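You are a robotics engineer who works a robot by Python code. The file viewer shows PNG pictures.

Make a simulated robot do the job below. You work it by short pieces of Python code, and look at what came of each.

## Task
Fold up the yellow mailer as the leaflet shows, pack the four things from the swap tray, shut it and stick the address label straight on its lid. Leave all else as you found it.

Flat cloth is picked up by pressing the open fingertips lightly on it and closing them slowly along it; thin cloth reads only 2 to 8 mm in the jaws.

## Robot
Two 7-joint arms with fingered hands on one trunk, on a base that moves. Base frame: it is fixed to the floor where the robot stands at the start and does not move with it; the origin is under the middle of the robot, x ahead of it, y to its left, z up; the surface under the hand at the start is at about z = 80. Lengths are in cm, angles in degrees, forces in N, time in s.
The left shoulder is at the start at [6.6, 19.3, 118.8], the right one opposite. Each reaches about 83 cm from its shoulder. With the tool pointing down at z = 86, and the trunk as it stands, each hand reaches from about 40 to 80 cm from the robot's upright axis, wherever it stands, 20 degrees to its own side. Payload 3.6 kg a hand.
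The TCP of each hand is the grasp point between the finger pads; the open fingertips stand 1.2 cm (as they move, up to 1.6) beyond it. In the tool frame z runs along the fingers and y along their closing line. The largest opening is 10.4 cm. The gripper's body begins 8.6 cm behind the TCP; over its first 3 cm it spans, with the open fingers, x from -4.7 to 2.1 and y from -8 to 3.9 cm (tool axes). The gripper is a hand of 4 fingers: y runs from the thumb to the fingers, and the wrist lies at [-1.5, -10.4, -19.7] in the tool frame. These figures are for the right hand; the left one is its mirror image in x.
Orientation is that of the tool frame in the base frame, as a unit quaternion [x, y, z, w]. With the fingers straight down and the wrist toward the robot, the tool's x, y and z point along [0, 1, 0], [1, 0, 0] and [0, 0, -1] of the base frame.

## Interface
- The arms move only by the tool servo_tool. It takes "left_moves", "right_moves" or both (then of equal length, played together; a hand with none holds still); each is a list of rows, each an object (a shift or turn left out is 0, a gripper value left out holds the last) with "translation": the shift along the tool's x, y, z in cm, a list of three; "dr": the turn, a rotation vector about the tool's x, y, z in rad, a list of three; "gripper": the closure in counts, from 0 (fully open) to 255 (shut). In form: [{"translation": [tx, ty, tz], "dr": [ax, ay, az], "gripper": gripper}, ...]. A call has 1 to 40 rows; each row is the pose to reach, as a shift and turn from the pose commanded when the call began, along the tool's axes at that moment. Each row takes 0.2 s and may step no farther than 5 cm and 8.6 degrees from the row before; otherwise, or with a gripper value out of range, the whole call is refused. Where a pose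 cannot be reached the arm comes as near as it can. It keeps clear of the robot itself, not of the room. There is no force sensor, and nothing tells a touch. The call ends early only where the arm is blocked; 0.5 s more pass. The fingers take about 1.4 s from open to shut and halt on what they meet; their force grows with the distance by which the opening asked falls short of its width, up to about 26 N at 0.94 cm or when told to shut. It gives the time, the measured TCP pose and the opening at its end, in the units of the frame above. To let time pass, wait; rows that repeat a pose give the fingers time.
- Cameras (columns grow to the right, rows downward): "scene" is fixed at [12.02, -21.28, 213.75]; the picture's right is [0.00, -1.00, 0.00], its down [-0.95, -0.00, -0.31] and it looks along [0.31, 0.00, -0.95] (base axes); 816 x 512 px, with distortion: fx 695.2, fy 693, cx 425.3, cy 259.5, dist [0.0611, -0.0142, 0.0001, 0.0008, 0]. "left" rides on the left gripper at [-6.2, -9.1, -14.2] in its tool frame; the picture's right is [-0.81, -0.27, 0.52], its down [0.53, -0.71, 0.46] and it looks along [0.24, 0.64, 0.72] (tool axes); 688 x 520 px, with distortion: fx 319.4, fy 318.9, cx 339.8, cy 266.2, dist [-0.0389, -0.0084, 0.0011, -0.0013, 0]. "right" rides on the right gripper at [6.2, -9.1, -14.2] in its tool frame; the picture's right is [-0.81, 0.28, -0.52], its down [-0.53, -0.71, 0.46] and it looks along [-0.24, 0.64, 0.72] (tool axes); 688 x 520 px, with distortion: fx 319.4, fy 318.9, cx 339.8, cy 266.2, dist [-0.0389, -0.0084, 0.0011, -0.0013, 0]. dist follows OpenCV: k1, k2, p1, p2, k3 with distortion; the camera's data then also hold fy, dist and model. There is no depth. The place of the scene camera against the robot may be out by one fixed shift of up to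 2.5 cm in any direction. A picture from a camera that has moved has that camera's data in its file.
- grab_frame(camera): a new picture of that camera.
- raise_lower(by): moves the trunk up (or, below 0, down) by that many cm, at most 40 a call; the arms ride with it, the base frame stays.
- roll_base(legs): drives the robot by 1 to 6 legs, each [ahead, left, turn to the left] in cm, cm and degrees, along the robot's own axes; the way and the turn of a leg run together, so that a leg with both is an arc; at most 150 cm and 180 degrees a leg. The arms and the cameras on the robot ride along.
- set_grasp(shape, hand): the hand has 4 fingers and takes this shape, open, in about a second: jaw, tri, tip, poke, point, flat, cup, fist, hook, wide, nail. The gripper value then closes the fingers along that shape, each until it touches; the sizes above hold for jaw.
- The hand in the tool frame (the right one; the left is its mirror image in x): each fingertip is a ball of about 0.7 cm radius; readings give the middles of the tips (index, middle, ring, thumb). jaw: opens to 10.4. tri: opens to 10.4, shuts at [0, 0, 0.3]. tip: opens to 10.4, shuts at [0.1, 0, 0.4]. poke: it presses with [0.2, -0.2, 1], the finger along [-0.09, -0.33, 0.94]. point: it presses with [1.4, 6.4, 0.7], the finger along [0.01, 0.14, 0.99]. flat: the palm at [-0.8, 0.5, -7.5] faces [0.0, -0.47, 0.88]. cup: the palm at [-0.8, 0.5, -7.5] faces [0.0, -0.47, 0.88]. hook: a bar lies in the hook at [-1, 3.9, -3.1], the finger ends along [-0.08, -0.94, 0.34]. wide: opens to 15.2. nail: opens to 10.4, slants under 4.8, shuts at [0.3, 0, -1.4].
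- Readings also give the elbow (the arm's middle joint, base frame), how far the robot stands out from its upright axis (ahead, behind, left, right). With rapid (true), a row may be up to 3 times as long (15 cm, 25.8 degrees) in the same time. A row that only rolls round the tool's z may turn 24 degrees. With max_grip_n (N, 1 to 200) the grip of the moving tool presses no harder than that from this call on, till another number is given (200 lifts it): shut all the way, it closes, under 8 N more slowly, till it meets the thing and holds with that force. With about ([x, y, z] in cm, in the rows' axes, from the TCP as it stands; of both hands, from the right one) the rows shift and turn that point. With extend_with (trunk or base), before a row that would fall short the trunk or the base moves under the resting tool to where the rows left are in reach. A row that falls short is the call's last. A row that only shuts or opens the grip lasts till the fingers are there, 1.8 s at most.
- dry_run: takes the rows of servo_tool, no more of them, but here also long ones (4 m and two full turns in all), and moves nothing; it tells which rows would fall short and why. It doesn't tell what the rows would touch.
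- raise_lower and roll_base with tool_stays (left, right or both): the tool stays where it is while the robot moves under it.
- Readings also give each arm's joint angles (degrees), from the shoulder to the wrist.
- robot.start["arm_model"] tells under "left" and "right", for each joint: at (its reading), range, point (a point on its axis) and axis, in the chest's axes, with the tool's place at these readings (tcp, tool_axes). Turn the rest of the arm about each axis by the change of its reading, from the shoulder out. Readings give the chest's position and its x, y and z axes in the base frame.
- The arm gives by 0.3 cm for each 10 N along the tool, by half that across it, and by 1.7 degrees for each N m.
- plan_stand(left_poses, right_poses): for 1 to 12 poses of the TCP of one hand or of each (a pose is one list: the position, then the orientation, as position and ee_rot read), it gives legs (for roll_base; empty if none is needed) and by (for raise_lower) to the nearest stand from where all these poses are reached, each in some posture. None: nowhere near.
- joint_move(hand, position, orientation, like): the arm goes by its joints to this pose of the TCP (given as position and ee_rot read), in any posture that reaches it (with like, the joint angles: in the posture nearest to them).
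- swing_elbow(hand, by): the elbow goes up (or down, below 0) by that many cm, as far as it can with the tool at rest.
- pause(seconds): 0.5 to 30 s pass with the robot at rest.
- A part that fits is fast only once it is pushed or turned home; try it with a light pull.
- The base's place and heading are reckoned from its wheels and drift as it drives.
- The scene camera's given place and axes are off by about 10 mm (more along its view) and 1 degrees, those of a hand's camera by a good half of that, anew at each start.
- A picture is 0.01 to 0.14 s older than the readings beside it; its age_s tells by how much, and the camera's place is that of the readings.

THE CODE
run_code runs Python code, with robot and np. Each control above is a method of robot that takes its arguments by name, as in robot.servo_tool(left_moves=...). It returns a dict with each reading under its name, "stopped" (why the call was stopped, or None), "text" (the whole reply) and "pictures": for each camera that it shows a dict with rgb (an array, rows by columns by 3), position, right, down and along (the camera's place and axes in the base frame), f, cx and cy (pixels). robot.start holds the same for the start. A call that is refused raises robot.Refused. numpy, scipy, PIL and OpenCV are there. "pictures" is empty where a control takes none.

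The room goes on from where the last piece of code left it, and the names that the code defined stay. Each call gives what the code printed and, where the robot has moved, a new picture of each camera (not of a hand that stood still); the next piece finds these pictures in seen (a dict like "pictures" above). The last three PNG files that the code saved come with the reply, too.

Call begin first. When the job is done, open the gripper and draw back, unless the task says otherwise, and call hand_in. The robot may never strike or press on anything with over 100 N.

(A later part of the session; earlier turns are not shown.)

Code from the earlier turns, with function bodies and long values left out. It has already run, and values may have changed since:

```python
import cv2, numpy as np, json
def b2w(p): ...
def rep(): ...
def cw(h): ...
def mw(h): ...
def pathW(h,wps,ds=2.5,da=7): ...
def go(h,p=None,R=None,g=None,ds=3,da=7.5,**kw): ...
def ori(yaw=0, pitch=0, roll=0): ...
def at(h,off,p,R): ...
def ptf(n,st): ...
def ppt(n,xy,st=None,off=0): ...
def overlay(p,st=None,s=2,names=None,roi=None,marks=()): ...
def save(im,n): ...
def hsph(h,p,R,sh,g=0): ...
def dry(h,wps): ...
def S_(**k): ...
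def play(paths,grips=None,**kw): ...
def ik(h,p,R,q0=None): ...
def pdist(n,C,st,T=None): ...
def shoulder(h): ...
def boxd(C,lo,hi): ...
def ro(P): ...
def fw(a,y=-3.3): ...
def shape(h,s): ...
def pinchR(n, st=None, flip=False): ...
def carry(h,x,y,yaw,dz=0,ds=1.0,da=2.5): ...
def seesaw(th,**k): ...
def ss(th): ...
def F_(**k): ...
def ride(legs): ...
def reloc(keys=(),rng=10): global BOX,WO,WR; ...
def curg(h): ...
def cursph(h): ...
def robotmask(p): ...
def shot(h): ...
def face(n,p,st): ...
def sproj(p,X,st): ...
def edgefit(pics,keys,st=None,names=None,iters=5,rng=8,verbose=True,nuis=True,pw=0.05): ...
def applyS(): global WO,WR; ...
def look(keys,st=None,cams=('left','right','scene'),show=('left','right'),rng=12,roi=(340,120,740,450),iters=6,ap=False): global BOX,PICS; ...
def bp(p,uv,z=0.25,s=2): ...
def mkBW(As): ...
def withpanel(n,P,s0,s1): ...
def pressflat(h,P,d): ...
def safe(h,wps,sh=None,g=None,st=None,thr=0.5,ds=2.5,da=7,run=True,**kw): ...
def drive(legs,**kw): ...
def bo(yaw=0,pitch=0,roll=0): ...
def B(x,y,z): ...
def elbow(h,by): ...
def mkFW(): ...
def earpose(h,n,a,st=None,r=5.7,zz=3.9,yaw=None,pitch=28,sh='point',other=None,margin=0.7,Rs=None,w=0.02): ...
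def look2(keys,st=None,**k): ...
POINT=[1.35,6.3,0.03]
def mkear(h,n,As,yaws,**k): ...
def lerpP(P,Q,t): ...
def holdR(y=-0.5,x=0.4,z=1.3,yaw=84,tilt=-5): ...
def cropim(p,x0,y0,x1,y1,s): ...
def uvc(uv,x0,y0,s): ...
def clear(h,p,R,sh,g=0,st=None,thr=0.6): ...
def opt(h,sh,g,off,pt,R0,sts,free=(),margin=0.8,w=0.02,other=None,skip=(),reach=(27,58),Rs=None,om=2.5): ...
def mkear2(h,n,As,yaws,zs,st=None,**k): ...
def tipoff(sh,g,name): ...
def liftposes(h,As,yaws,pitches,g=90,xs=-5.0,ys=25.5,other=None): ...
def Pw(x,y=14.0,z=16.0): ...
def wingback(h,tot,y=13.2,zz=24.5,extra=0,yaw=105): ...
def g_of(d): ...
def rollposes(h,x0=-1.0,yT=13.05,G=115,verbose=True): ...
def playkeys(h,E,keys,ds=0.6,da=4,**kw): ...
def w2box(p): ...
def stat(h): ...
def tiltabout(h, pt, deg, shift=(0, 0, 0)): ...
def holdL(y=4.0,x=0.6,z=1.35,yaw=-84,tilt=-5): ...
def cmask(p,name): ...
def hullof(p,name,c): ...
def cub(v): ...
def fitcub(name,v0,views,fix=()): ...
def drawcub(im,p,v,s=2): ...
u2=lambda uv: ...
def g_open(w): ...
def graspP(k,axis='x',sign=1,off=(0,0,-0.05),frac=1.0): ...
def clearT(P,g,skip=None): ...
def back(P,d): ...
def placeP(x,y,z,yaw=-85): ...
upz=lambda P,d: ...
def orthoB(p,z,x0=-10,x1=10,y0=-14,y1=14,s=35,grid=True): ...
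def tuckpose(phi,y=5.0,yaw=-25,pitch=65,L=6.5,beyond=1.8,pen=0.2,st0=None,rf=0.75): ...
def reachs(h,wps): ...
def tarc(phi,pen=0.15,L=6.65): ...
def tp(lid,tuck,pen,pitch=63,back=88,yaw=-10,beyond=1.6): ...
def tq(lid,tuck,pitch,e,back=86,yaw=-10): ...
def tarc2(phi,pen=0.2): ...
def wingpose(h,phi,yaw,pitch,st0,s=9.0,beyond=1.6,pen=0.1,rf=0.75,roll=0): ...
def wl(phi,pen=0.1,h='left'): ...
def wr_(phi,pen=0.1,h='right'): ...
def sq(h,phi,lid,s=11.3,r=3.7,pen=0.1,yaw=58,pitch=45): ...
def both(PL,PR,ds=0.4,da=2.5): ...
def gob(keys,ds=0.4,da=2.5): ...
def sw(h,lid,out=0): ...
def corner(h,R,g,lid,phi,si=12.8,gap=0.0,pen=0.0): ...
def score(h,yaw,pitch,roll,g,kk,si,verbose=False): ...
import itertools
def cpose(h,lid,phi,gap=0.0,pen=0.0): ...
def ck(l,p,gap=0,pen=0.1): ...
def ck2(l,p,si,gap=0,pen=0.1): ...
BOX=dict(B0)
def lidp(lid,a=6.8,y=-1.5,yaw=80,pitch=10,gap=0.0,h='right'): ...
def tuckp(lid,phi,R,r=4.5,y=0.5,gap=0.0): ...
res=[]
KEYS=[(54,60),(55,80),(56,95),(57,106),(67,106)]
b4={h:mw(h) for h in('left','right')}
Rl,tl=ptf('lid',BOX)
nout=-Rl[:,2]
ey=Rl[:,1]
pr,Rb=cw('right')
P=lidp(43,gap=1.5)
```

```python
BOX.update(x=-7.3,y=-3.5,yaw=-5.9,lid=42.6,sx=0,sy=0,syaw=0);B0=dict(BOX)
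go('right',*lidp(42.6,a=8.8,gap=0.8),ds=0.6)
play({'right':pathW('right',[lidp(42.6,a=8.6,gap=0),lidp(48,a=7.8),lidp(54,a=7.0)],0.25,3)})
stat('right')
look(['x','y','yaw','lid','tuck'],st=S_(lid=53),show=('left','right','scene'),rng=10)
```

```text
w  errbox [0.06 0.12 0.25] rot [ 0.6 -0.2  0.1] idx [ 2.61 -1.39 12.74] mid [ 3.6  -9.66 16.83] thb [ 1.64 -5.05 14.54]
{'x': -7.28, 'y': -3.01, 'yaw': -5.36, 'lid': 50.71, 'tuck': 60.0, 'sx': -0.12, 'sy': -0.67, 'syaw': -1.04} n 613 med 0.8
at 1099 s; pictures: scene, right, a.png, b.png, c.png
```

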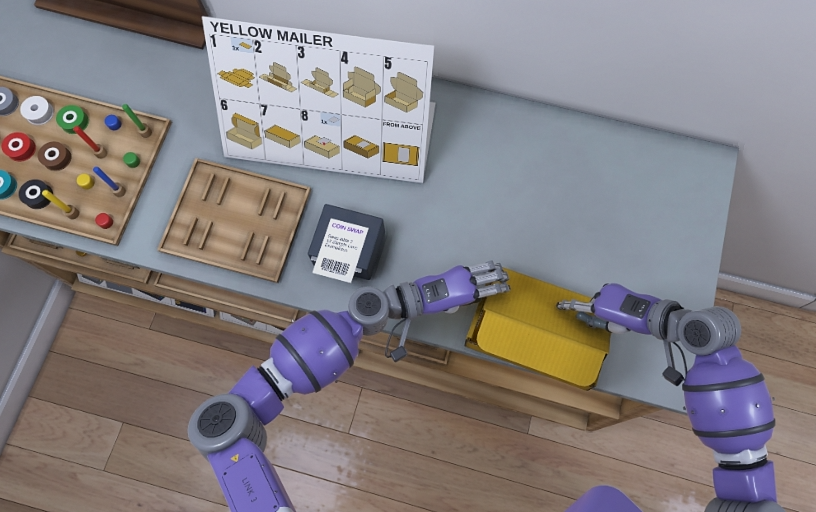

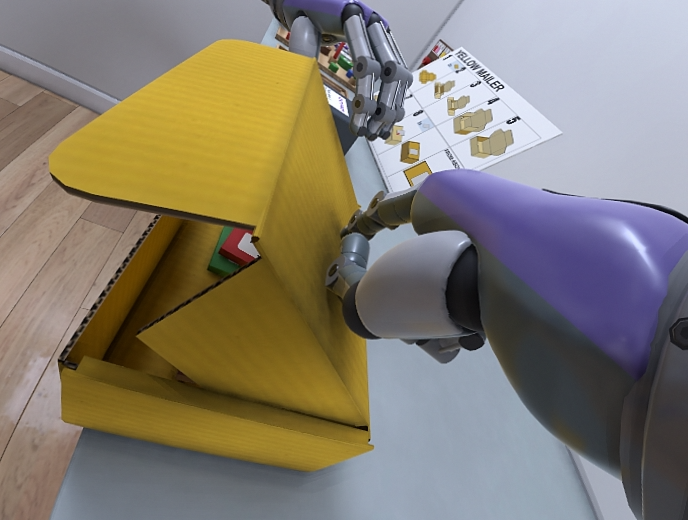

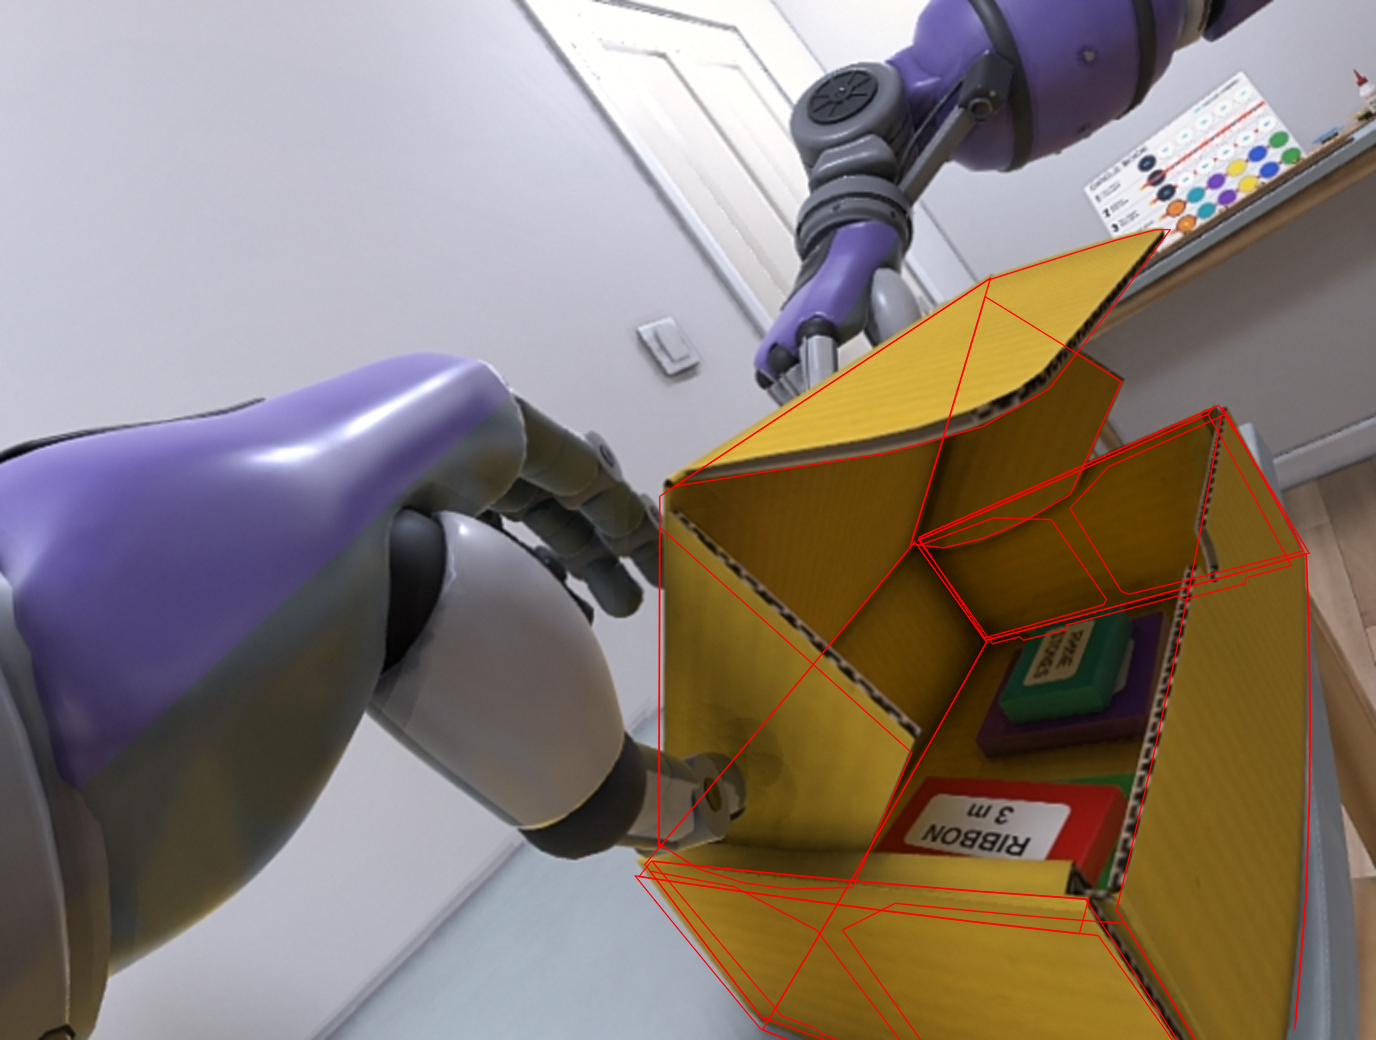

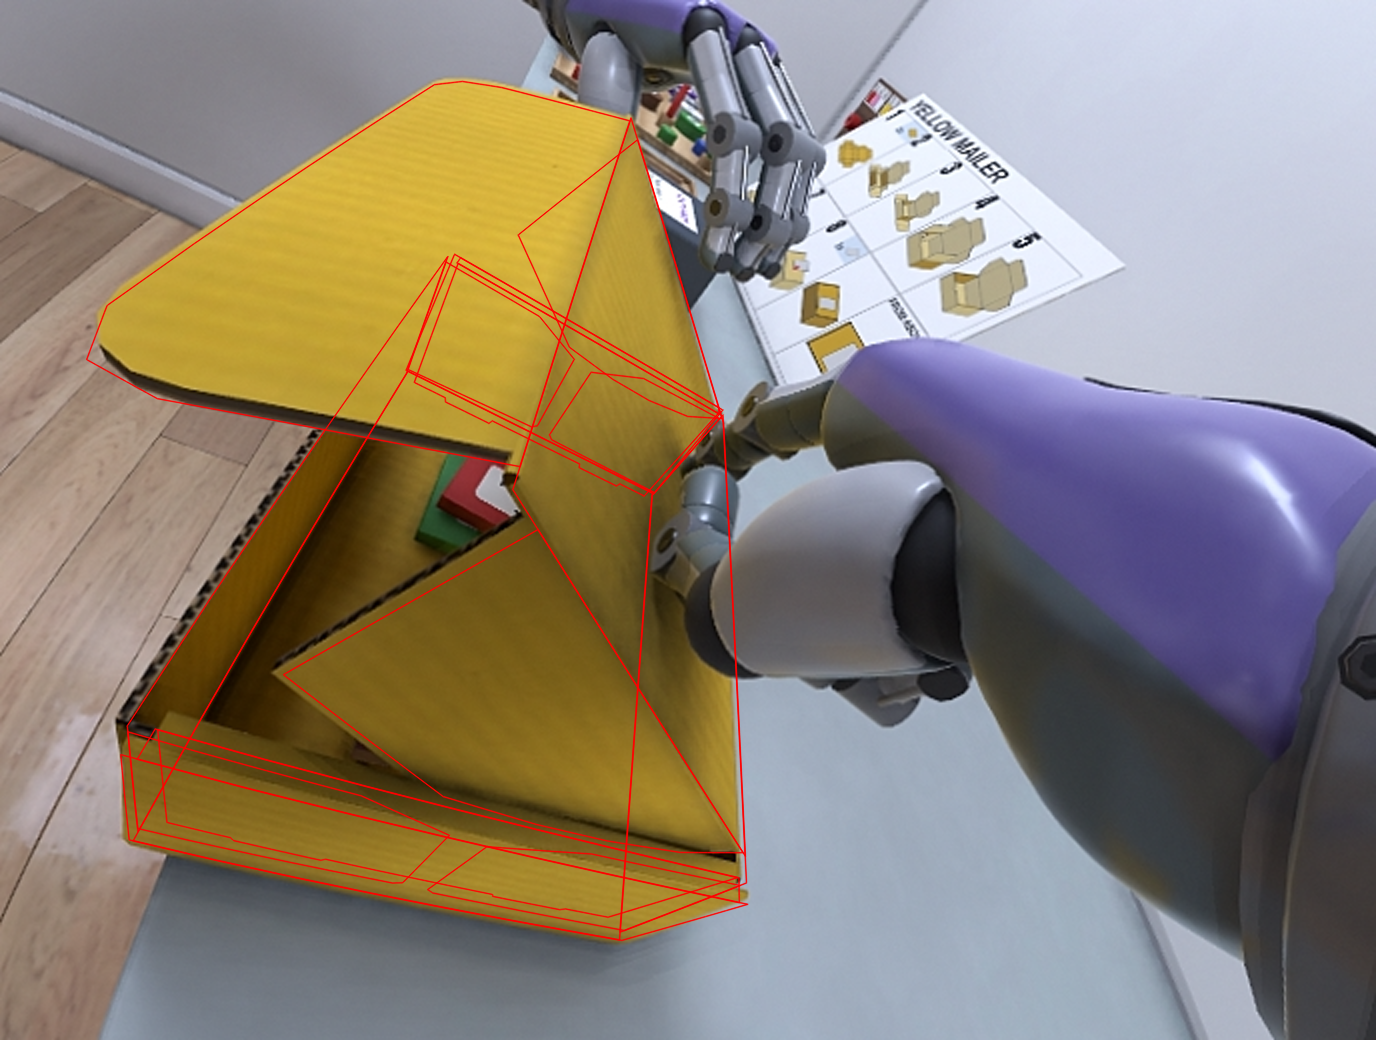

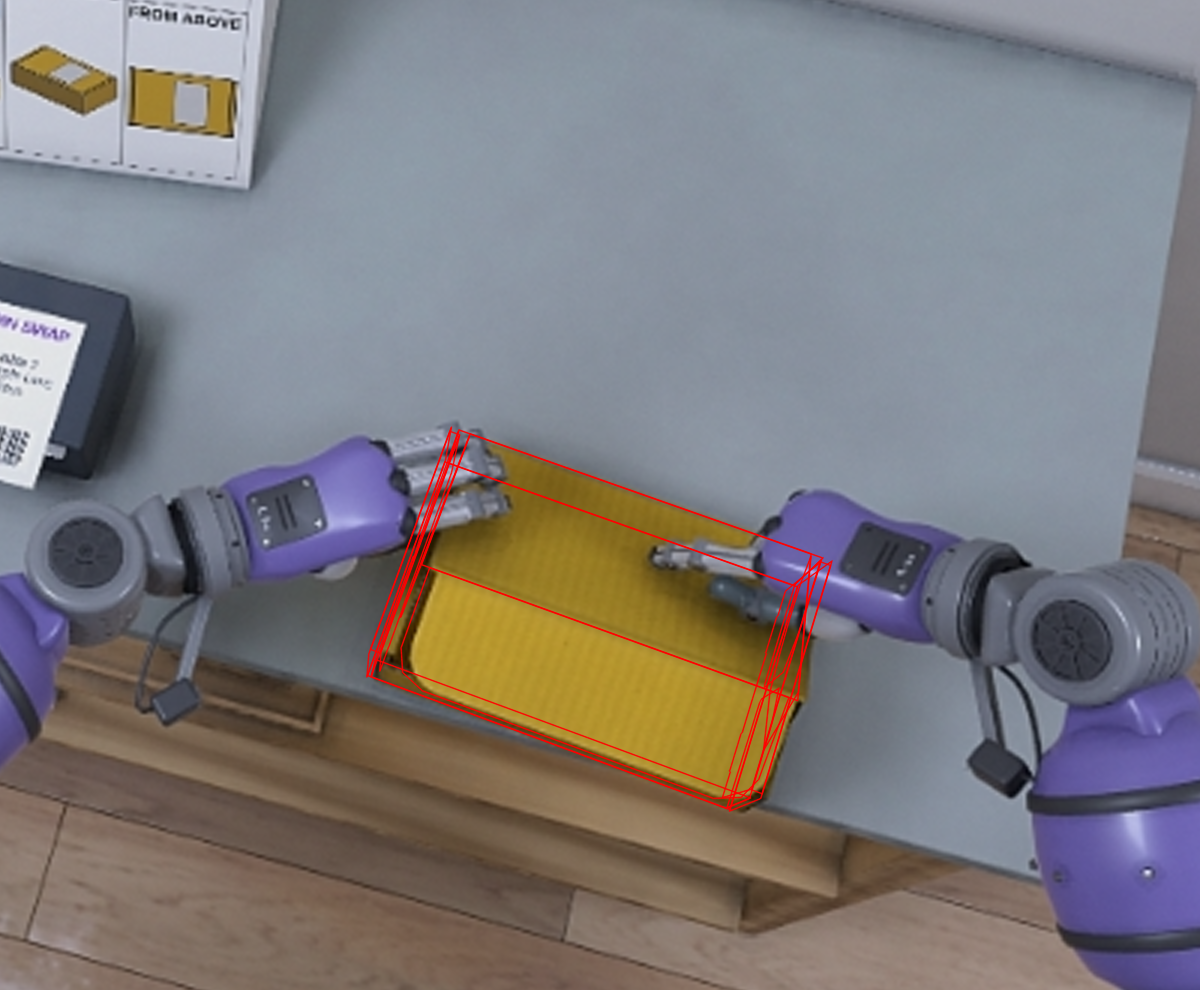

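```python
BOX.update(x=-7.3,y=-3.35,yaw=-5.7,lid=50.7,tuck=60,sx=0,sy=0,syaw=0);B0=dict(BOX)
pl,Ra=cw('left')
safe('left',[(pl+ey*5+[0.5,0,1],Ra),(np.array([-17,16,17.]),ori(-50,35))],thr=0.3)
shape('left','point')
res=[]
for yaw,pitch,roll in itertools.product((-10,-20,-30,-40,-50),(25,40,50,60),(-40,-20,0,20,40)):
    R=bo(yaw,pitch,roll);cl=9;rc=99;hd=99
    for l,ph in KEYS:
        P,st=tuckp(l,ph,R);n1,C1,r1=hsph('left',*P,'point');n1=np.array(n1)
        d=np.min([pdist(k,C1,st) for k in('lid','tuck','wL','front','spL','sideL')]+[boxd(C1,[-15.1,-35.3,-100],[100,200,0])],0)-r1
        near=np.linalg.norm(C1-C1[n1=='idxT'],axis=1);m=near>1.0
        cl=min(cl,(d/np.minimum(1,near/4+1e-6))[m].min());rc=min(rc,np.linalg.norm(C1[n1=='wrist'][0]-shoulder('left')))
    if cl>1.1 and rc>28.5: res.append((round(cl,1),round(rc,1),yaw,pitch,roll))
for r_ in sorted(res,reverse=True)[:14]:
    R=bo(*r_[2:]);P=tuckp(56,95,R)[0];print([float(x) for x in r_],ik('left',*P))
rep()
```

```text
[2.5, 29.0, -10.0, 25.0, 40.0] (array([  88.,   23.,  -99.,  129.,  -11., -110.,   52.]), 0.0, array([-32.,  28.,  23.]))
[1.7, 30.3, -10.0, 50.0, 20.0] (array([ 63.,  39., -88., 125., -51., -71.,  72.]), 0.0, array([-43.,  36.,  17.]))
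[1.6, 29.8, -10.0, 50.0, 40.0] (array([ 67.,  39., -91., 126., -49., -75.,  52.]), 0.0, array([-41.,  36.,  18.]))
[1.4, 36.0, -10.0, 60.0, -40.0] (array([ 48.,  30., -78., 111., -71., -66., 137.]), 0.0, array([-47.,  32.,  12.]))
[1.4, 29.7, -20.0, 50.0, 40.0] (array([ 71.,  46., -93., 126., -50., -61.,  59.]), 0.0, array([-42.,  39.,  21.]))
[1.4, 28.7, -30.0, 40.0, 20.0] (array([ 82.,  52., -96., 128., -33., -50.,  75.]), 0.0, array([-41.,  41.,  25.]))
[1.3, 32.5, -10.0, 50.0, -40.0] (array([ 51.,  36., -77., 119., -58., -60., 130.]), 0.0, array([-47.,  35.,  14.]))
[1.3, 32.1, -10.0, 60.0, 40.0] (array([ 62.,  42., -88., 120., -64., -63.,  63.]), 0.0, array([-44.,  37.,  18.]))
[1.3, 30.4, -20.0, 50.0, 20.0] (array([ 67.,  47., -89., 124., -51., -57.,  79.]), 0.0, array([-43.,  39.,  20.]))
[1.2, 33.5, -10.0, 60.0, 20.0] (array([ 58.,  40., -85., 117., -68., -63.,  83.]), 0.0, array([-45.,  36.,  16.]))
[1.2, 29.8, -10.0, 40.0, -40.0] (array([ 58.,  43., -79., 126., -41., -56., 125.]), 0.0, array([-45.,  38.,  17.]))
[1.2, 29.8, -40.0, 40.0, 40.0] (array([  87.,   54., -100.,  126.,  -39.,  -41.,   62.]), 0.0, array([-41.,  42.,  27.]))
left pW [-17.26  15.99  16.85] err [-0.15 -0.   -0.09] ang 0.3 w 0.04 q [ 92.  82. -84. 122. -37.   8. 110.] elbW [-51.  49.  35.]
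right pW [ -5.43 -11.47  11.32] err [-0.18  0.13  0.14] ang 0.6 w 0.0 q [ 84.  34. -48.  73.  93. -69. -51.] elbW [-34. -36.  25.]
at 1103 s; pictures: scene, left
```

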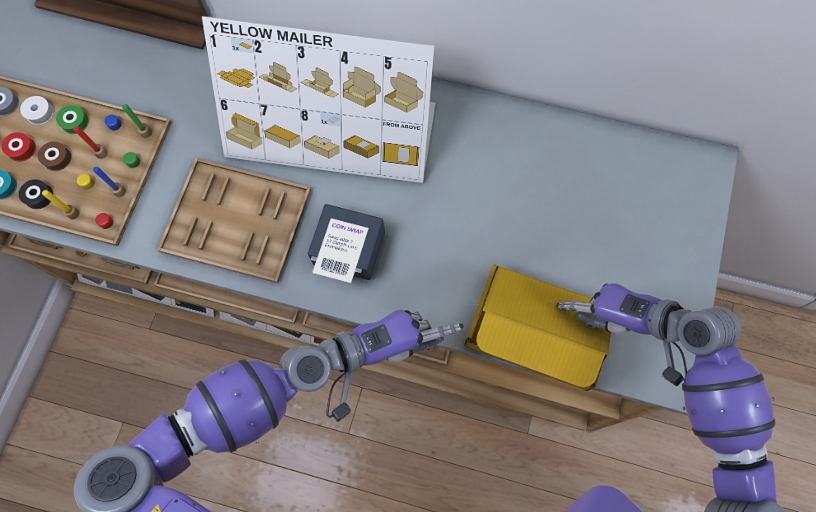

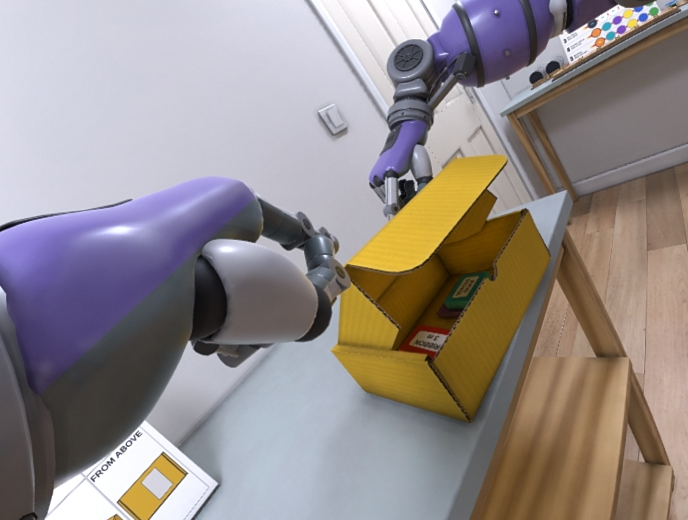

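```python
RT=bo(-15,48,20)
P,_=tuckp(50.7,60,RT,r=4.6,gap=1.8)
wps=[(P[0]+[-1.5,9,1.5],ori(-35,45,10)),P]
print(reachs('left',wps))
safe('left',wps,thr=0.6)
look(['x','y','yaw','lid','tuck','front'],show=('left','right','scene'),rng=10);rep()
```

```text
[31.0, 28.0, 26.0, 26.0, 26.0, 26.0, 28.0]
{'x': -7.32, 'y': -3.05, 'yaw': -5.74, 'lid': 51.7, 'tuck': 57.88, 'front': 87.35, 'sx': -0.12, 'sy': -0.38, 'syaw': 0.27} n 624 med 0.79
left pW [-18.99   2.24  14.2 ] err [0.09 0.02 0.11] ang 0.1 w 0.04 q [  86.   44. -103.  137.  -38.  -79.   74.] elbW [-37.  38.  24.]
right pW [ -5.23 -11.51  11.22] err [0.03 0.09 0.04] ang 0.3 w 9.61 q [ 85.  34. -48.  73.  93. -70. -51.] elbW [-34. -36.  25.]
at 1105 s; pictures: scene, right, left, a.png, b.png, c.png
```

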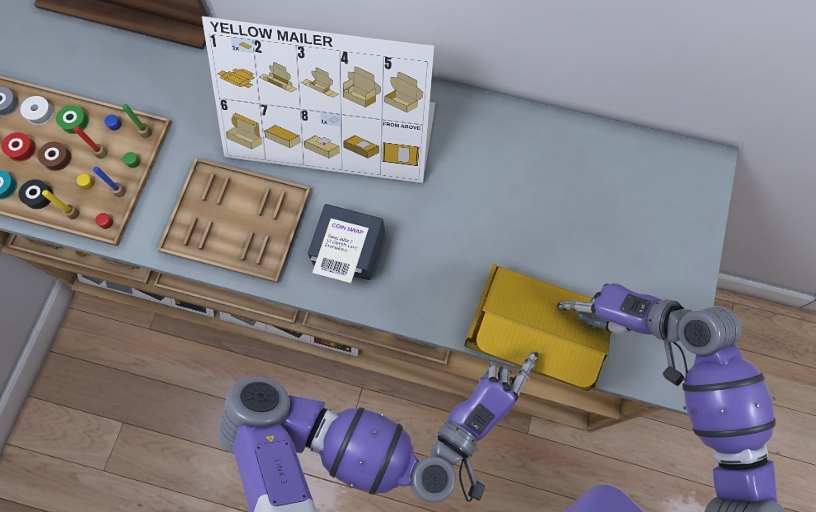

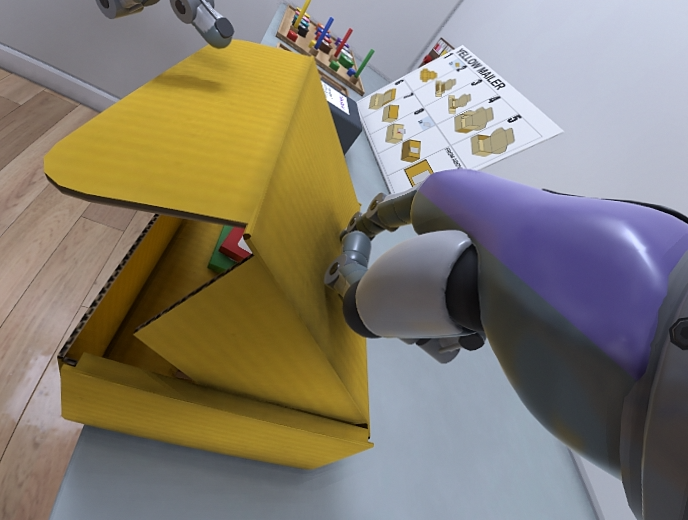

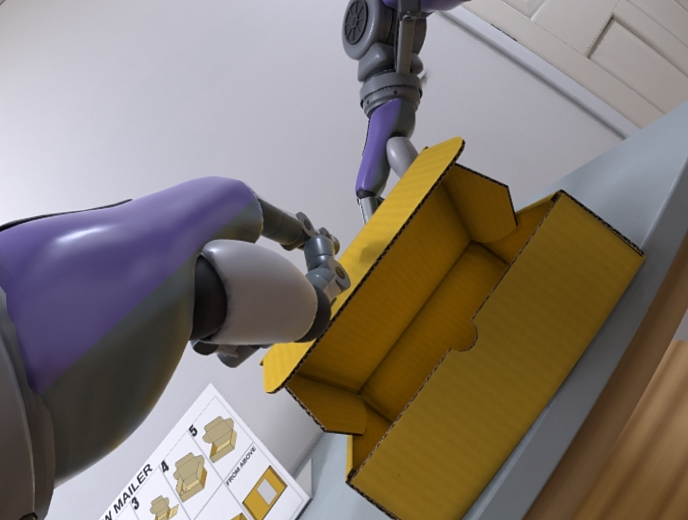

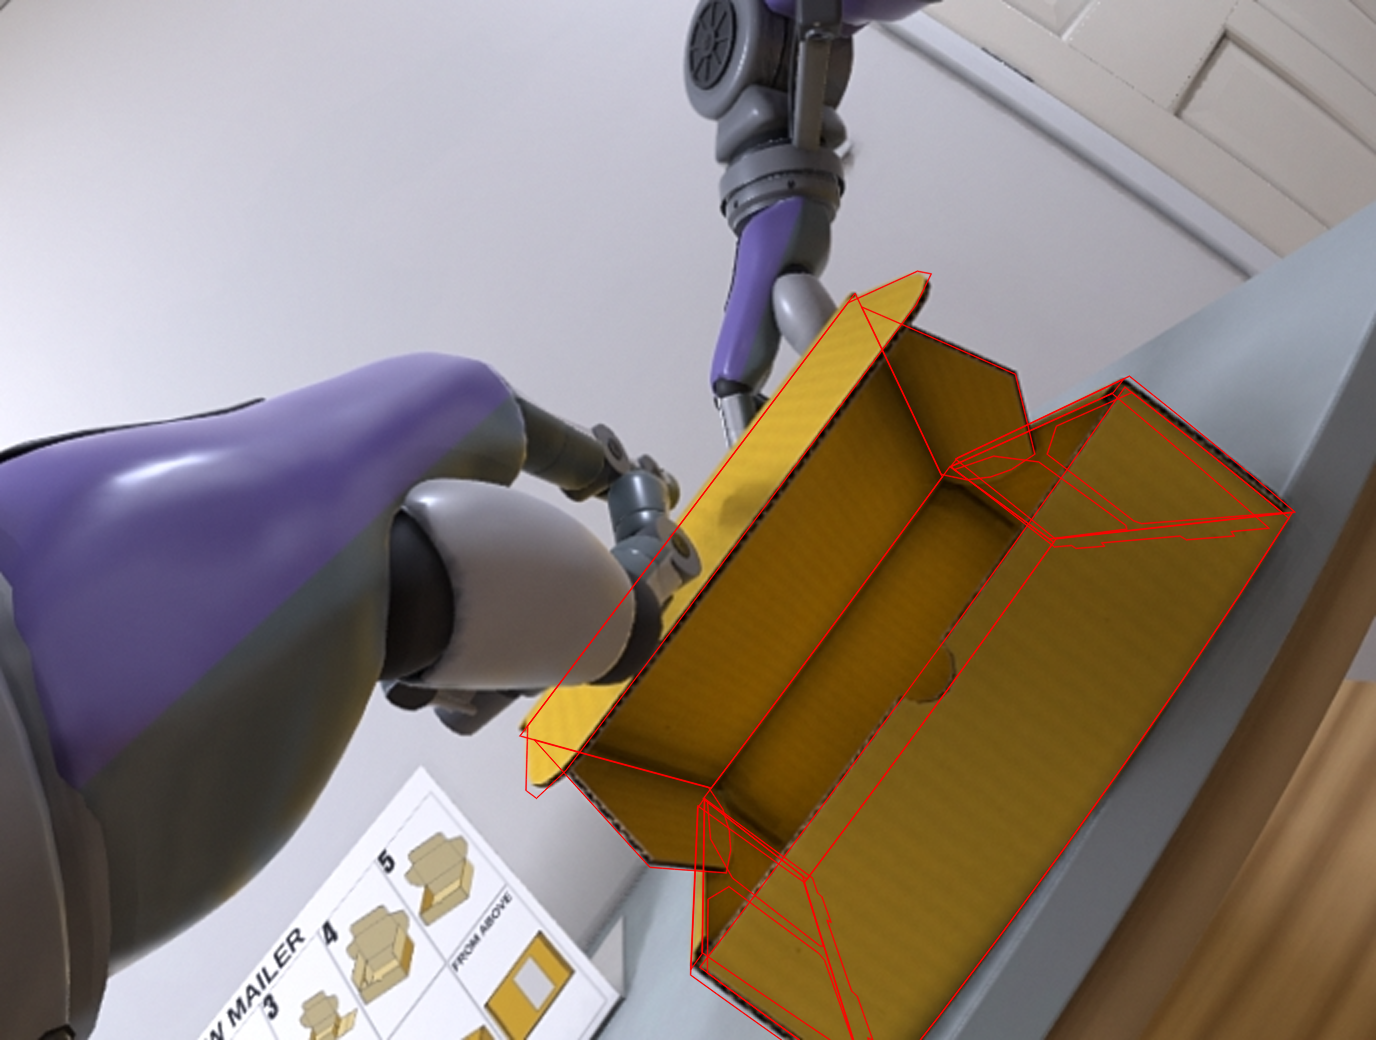

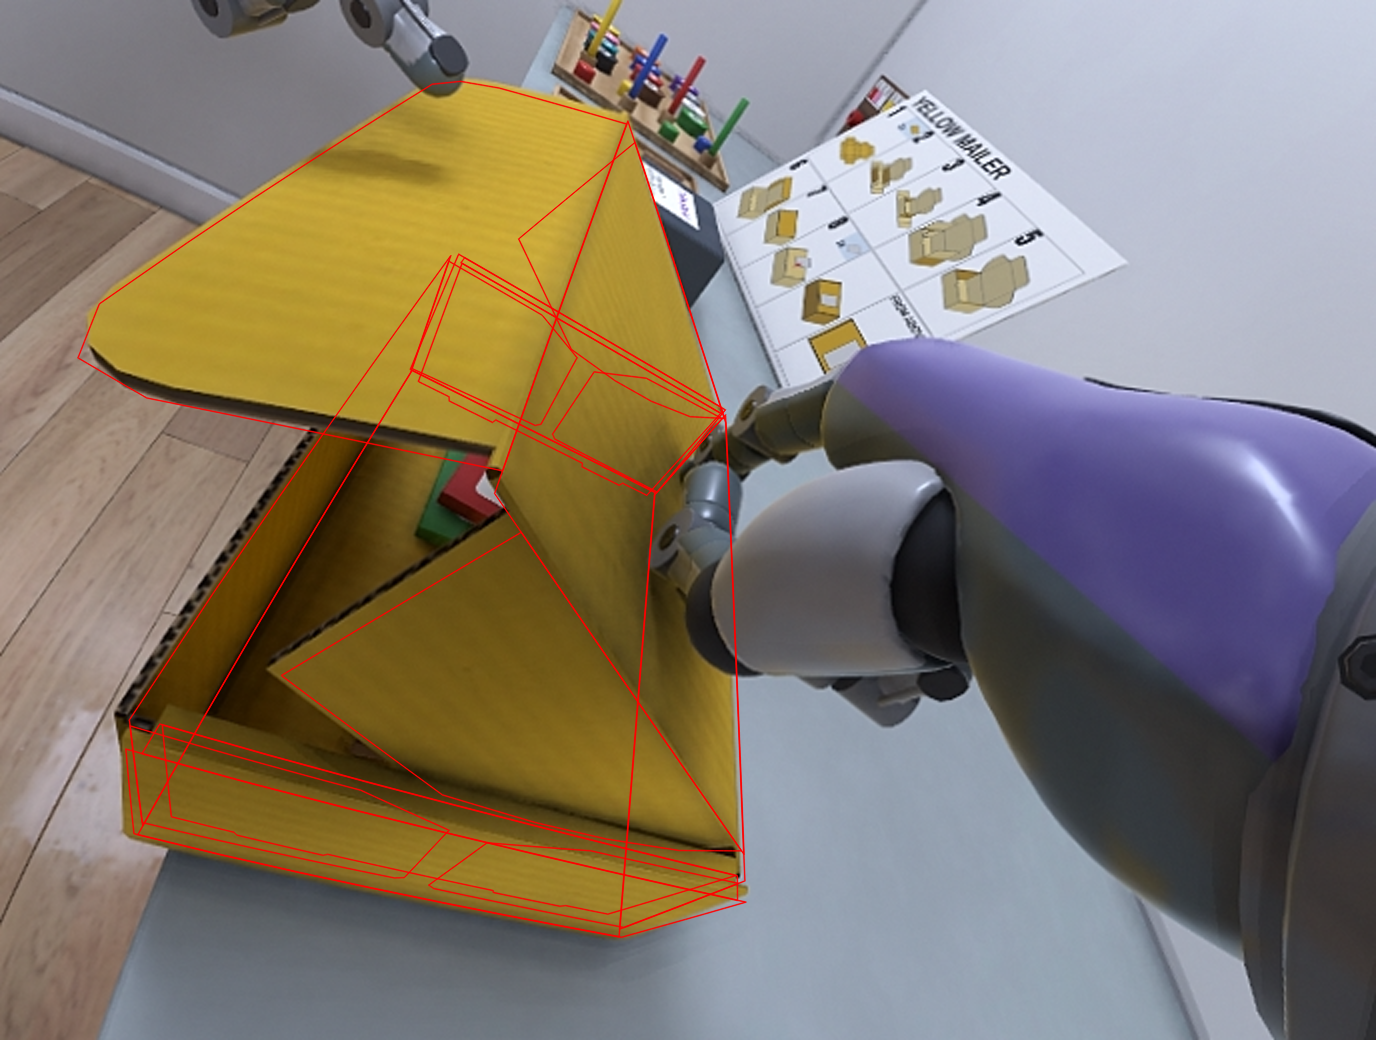

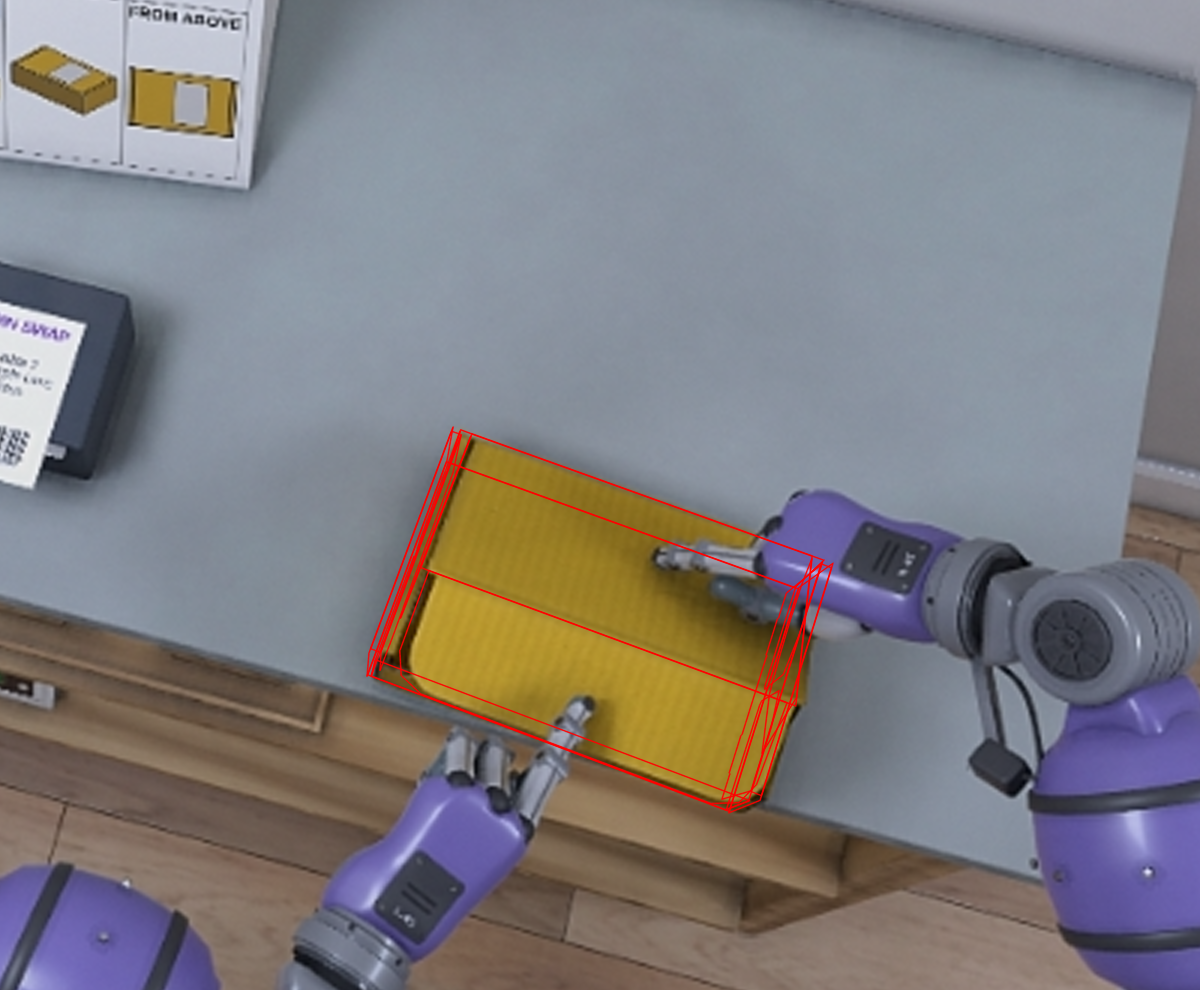

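```python
BOX.update(x=-7.32,y=-3.15,yaw=-5.7,lid=51.7,tuck=58,sx=0,sy=0,syaw=0);B0=dict(BOX)
play({'left':pathW('left',[tuckp(51.7,ph,RT,r=4.7,y=-0.4,gap=gp)[0] for ph,gp in((58,0.6),(58,0),(66,-0.05),(74,-0.1),(82,-0.1),(90,-0.15))],0.3,3)})
stat('left');stat('right')
look(['x','y','yaw','lid','tuck'],st=S_(tuck=88),show=('left','right'),rng=12)
```

```text
w  errbox [-0.03 -0.05  0.13] rot [-0.3 -0.2 -0.2] idx [-7.41 -0.39 13.83] mid [-15.38   4.52  13.23] thb [-11.5    0.4   13.03]
w  errbox [-0.04  0.05  0.01] rot [-0.   0.1  0.1] idx [ 2.56 -1.9  12.19] mid [  3.53 -10.03  16.61] thb [ 1.56 -5.29 14.39]
{'x': -7.12, 'y': -3.17, 'yaw': -5.58, 'lid': 54.3, 'tuck': 85.94, 'sx': -0.23, 'sy': -0.33, 'syaw': -0.09} n 559 med 0.87
at 1110 s; pictures: scene, left, a.png, b.png
```

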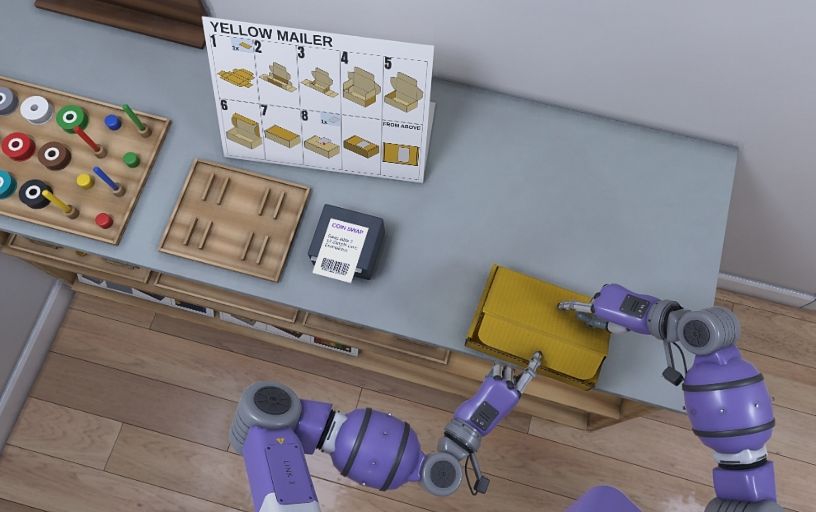

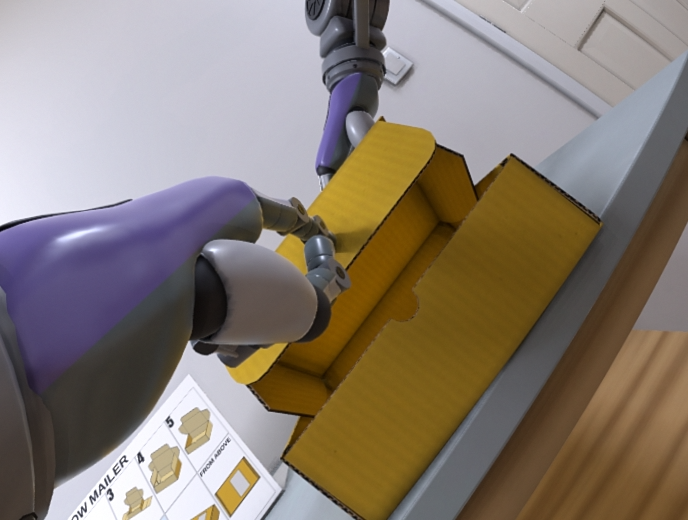

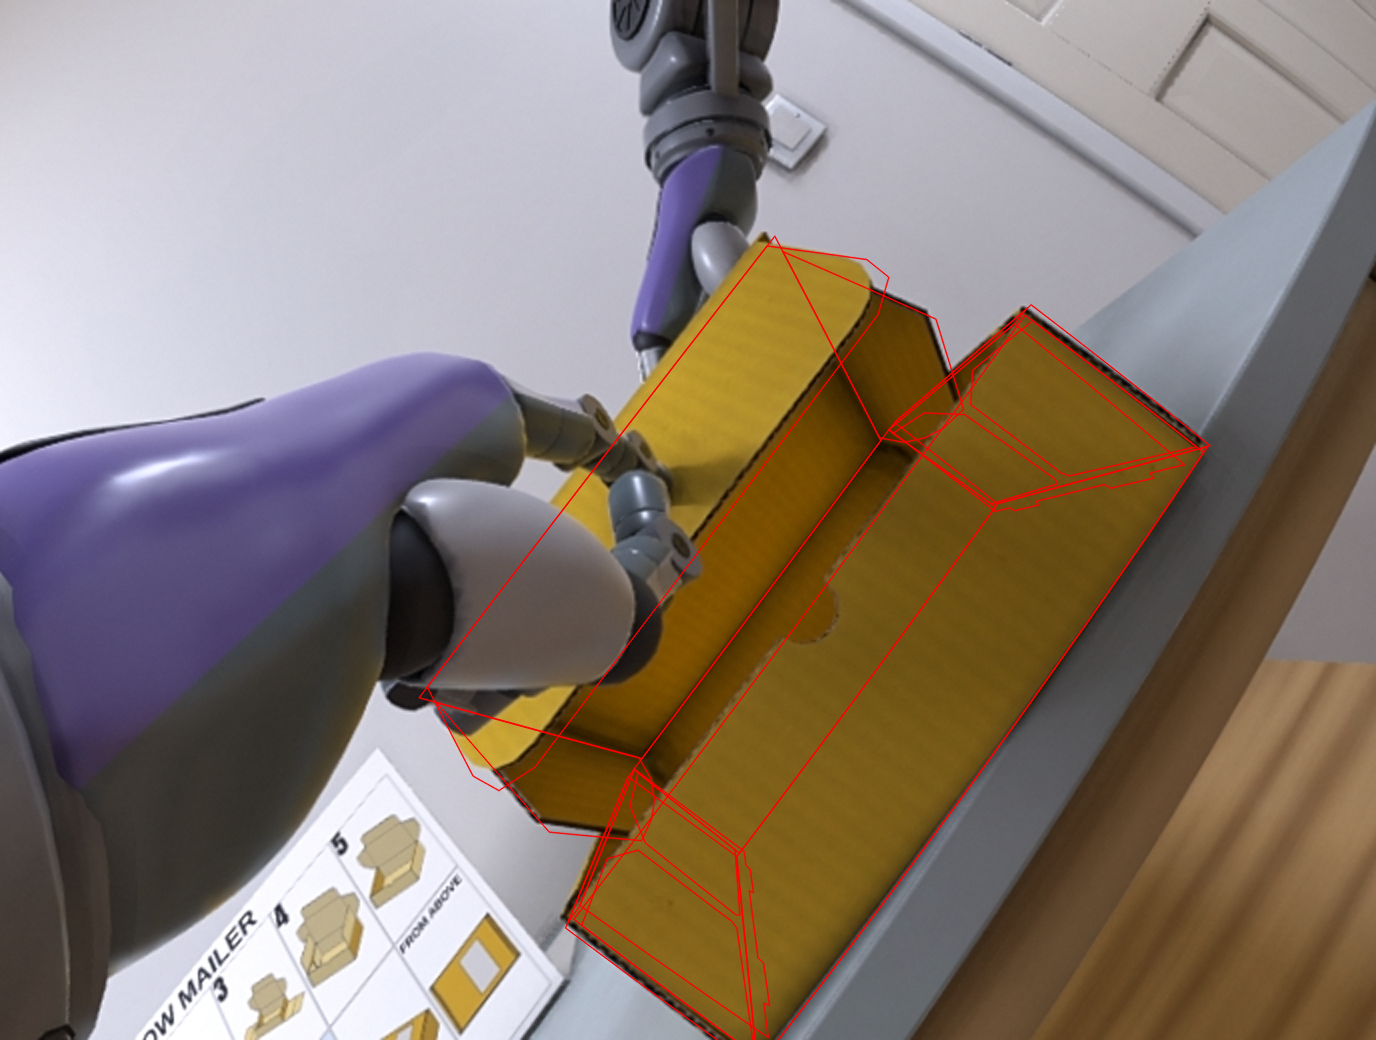

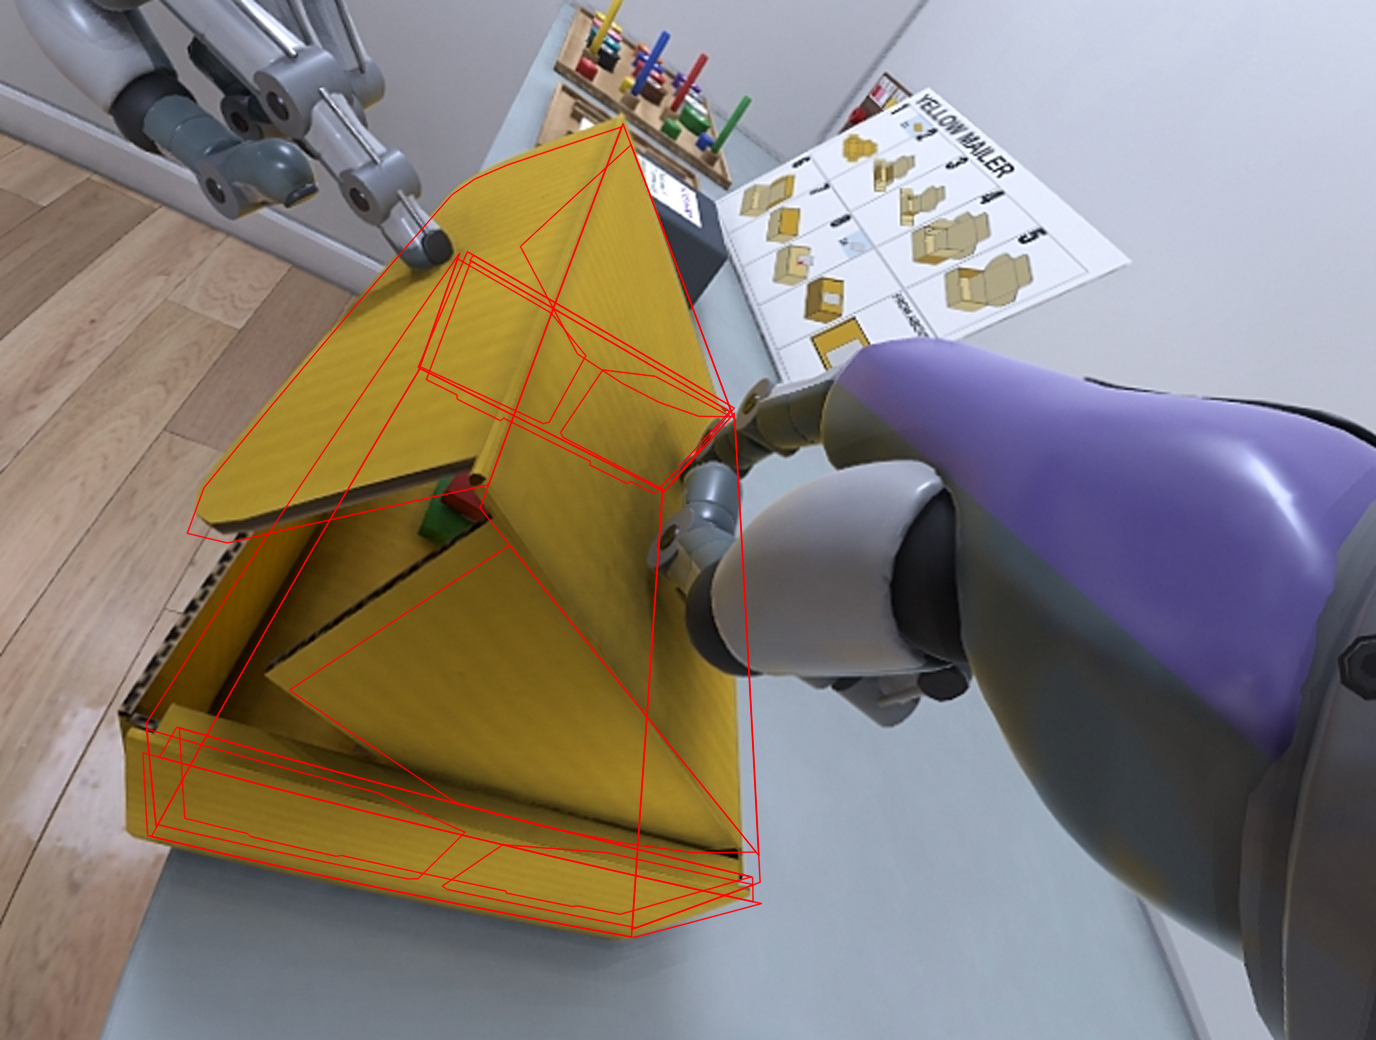

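```python
BOX=dict(B0)
play({'left':pathW('left',[tuckp(52,ph,RT,r=rr,y=-0.4,gap=gp)[0] for ph,gp,rr in((96,-0.15,4.6),(101,-0.15,4.5),(106,-0.15,4.4))],0.2,3)})
stat('left');stat('right')
PICS={c:shot(c) for c in('left','right','scene')}
B1=edgefit(list(PICS.values()),['lid','tuck'],st=S_(tuck=105,lid=52),rng=10,iters=6)
save(overlay(PICS['left'],B1),'a');save(overlay(PICS['right'],B1),'b');save(overlay(PICS['scene'],B1,s=3,roi=(420,220,700,450)),'c')
```

```text
w  errbox [-0.09 -0.15 -0.04] rot [-0.3 -0.3 -0.3] idx [-6.5  -0.54 12.93] mid [-14.34   4.43  12.43] thb [-10.46   0.3   12.22]
w  errbox [-0.01  0.03  0.05] rot [ 0.1  0.1 -0.1] idx [ 2.77 -1.73 12.32] mid [  3.56 -10.07  16.65] thb [ 1.6  -5.31 14.44]
{'lid': 52.7, 'tuck': 105.91, 'sx': 0.64, 'sy': -0.33, 'syaw': 0.26} n 492 med 0.72
at 1111 s; pictures: scene, right, left, a.png, b.png, c.png
```

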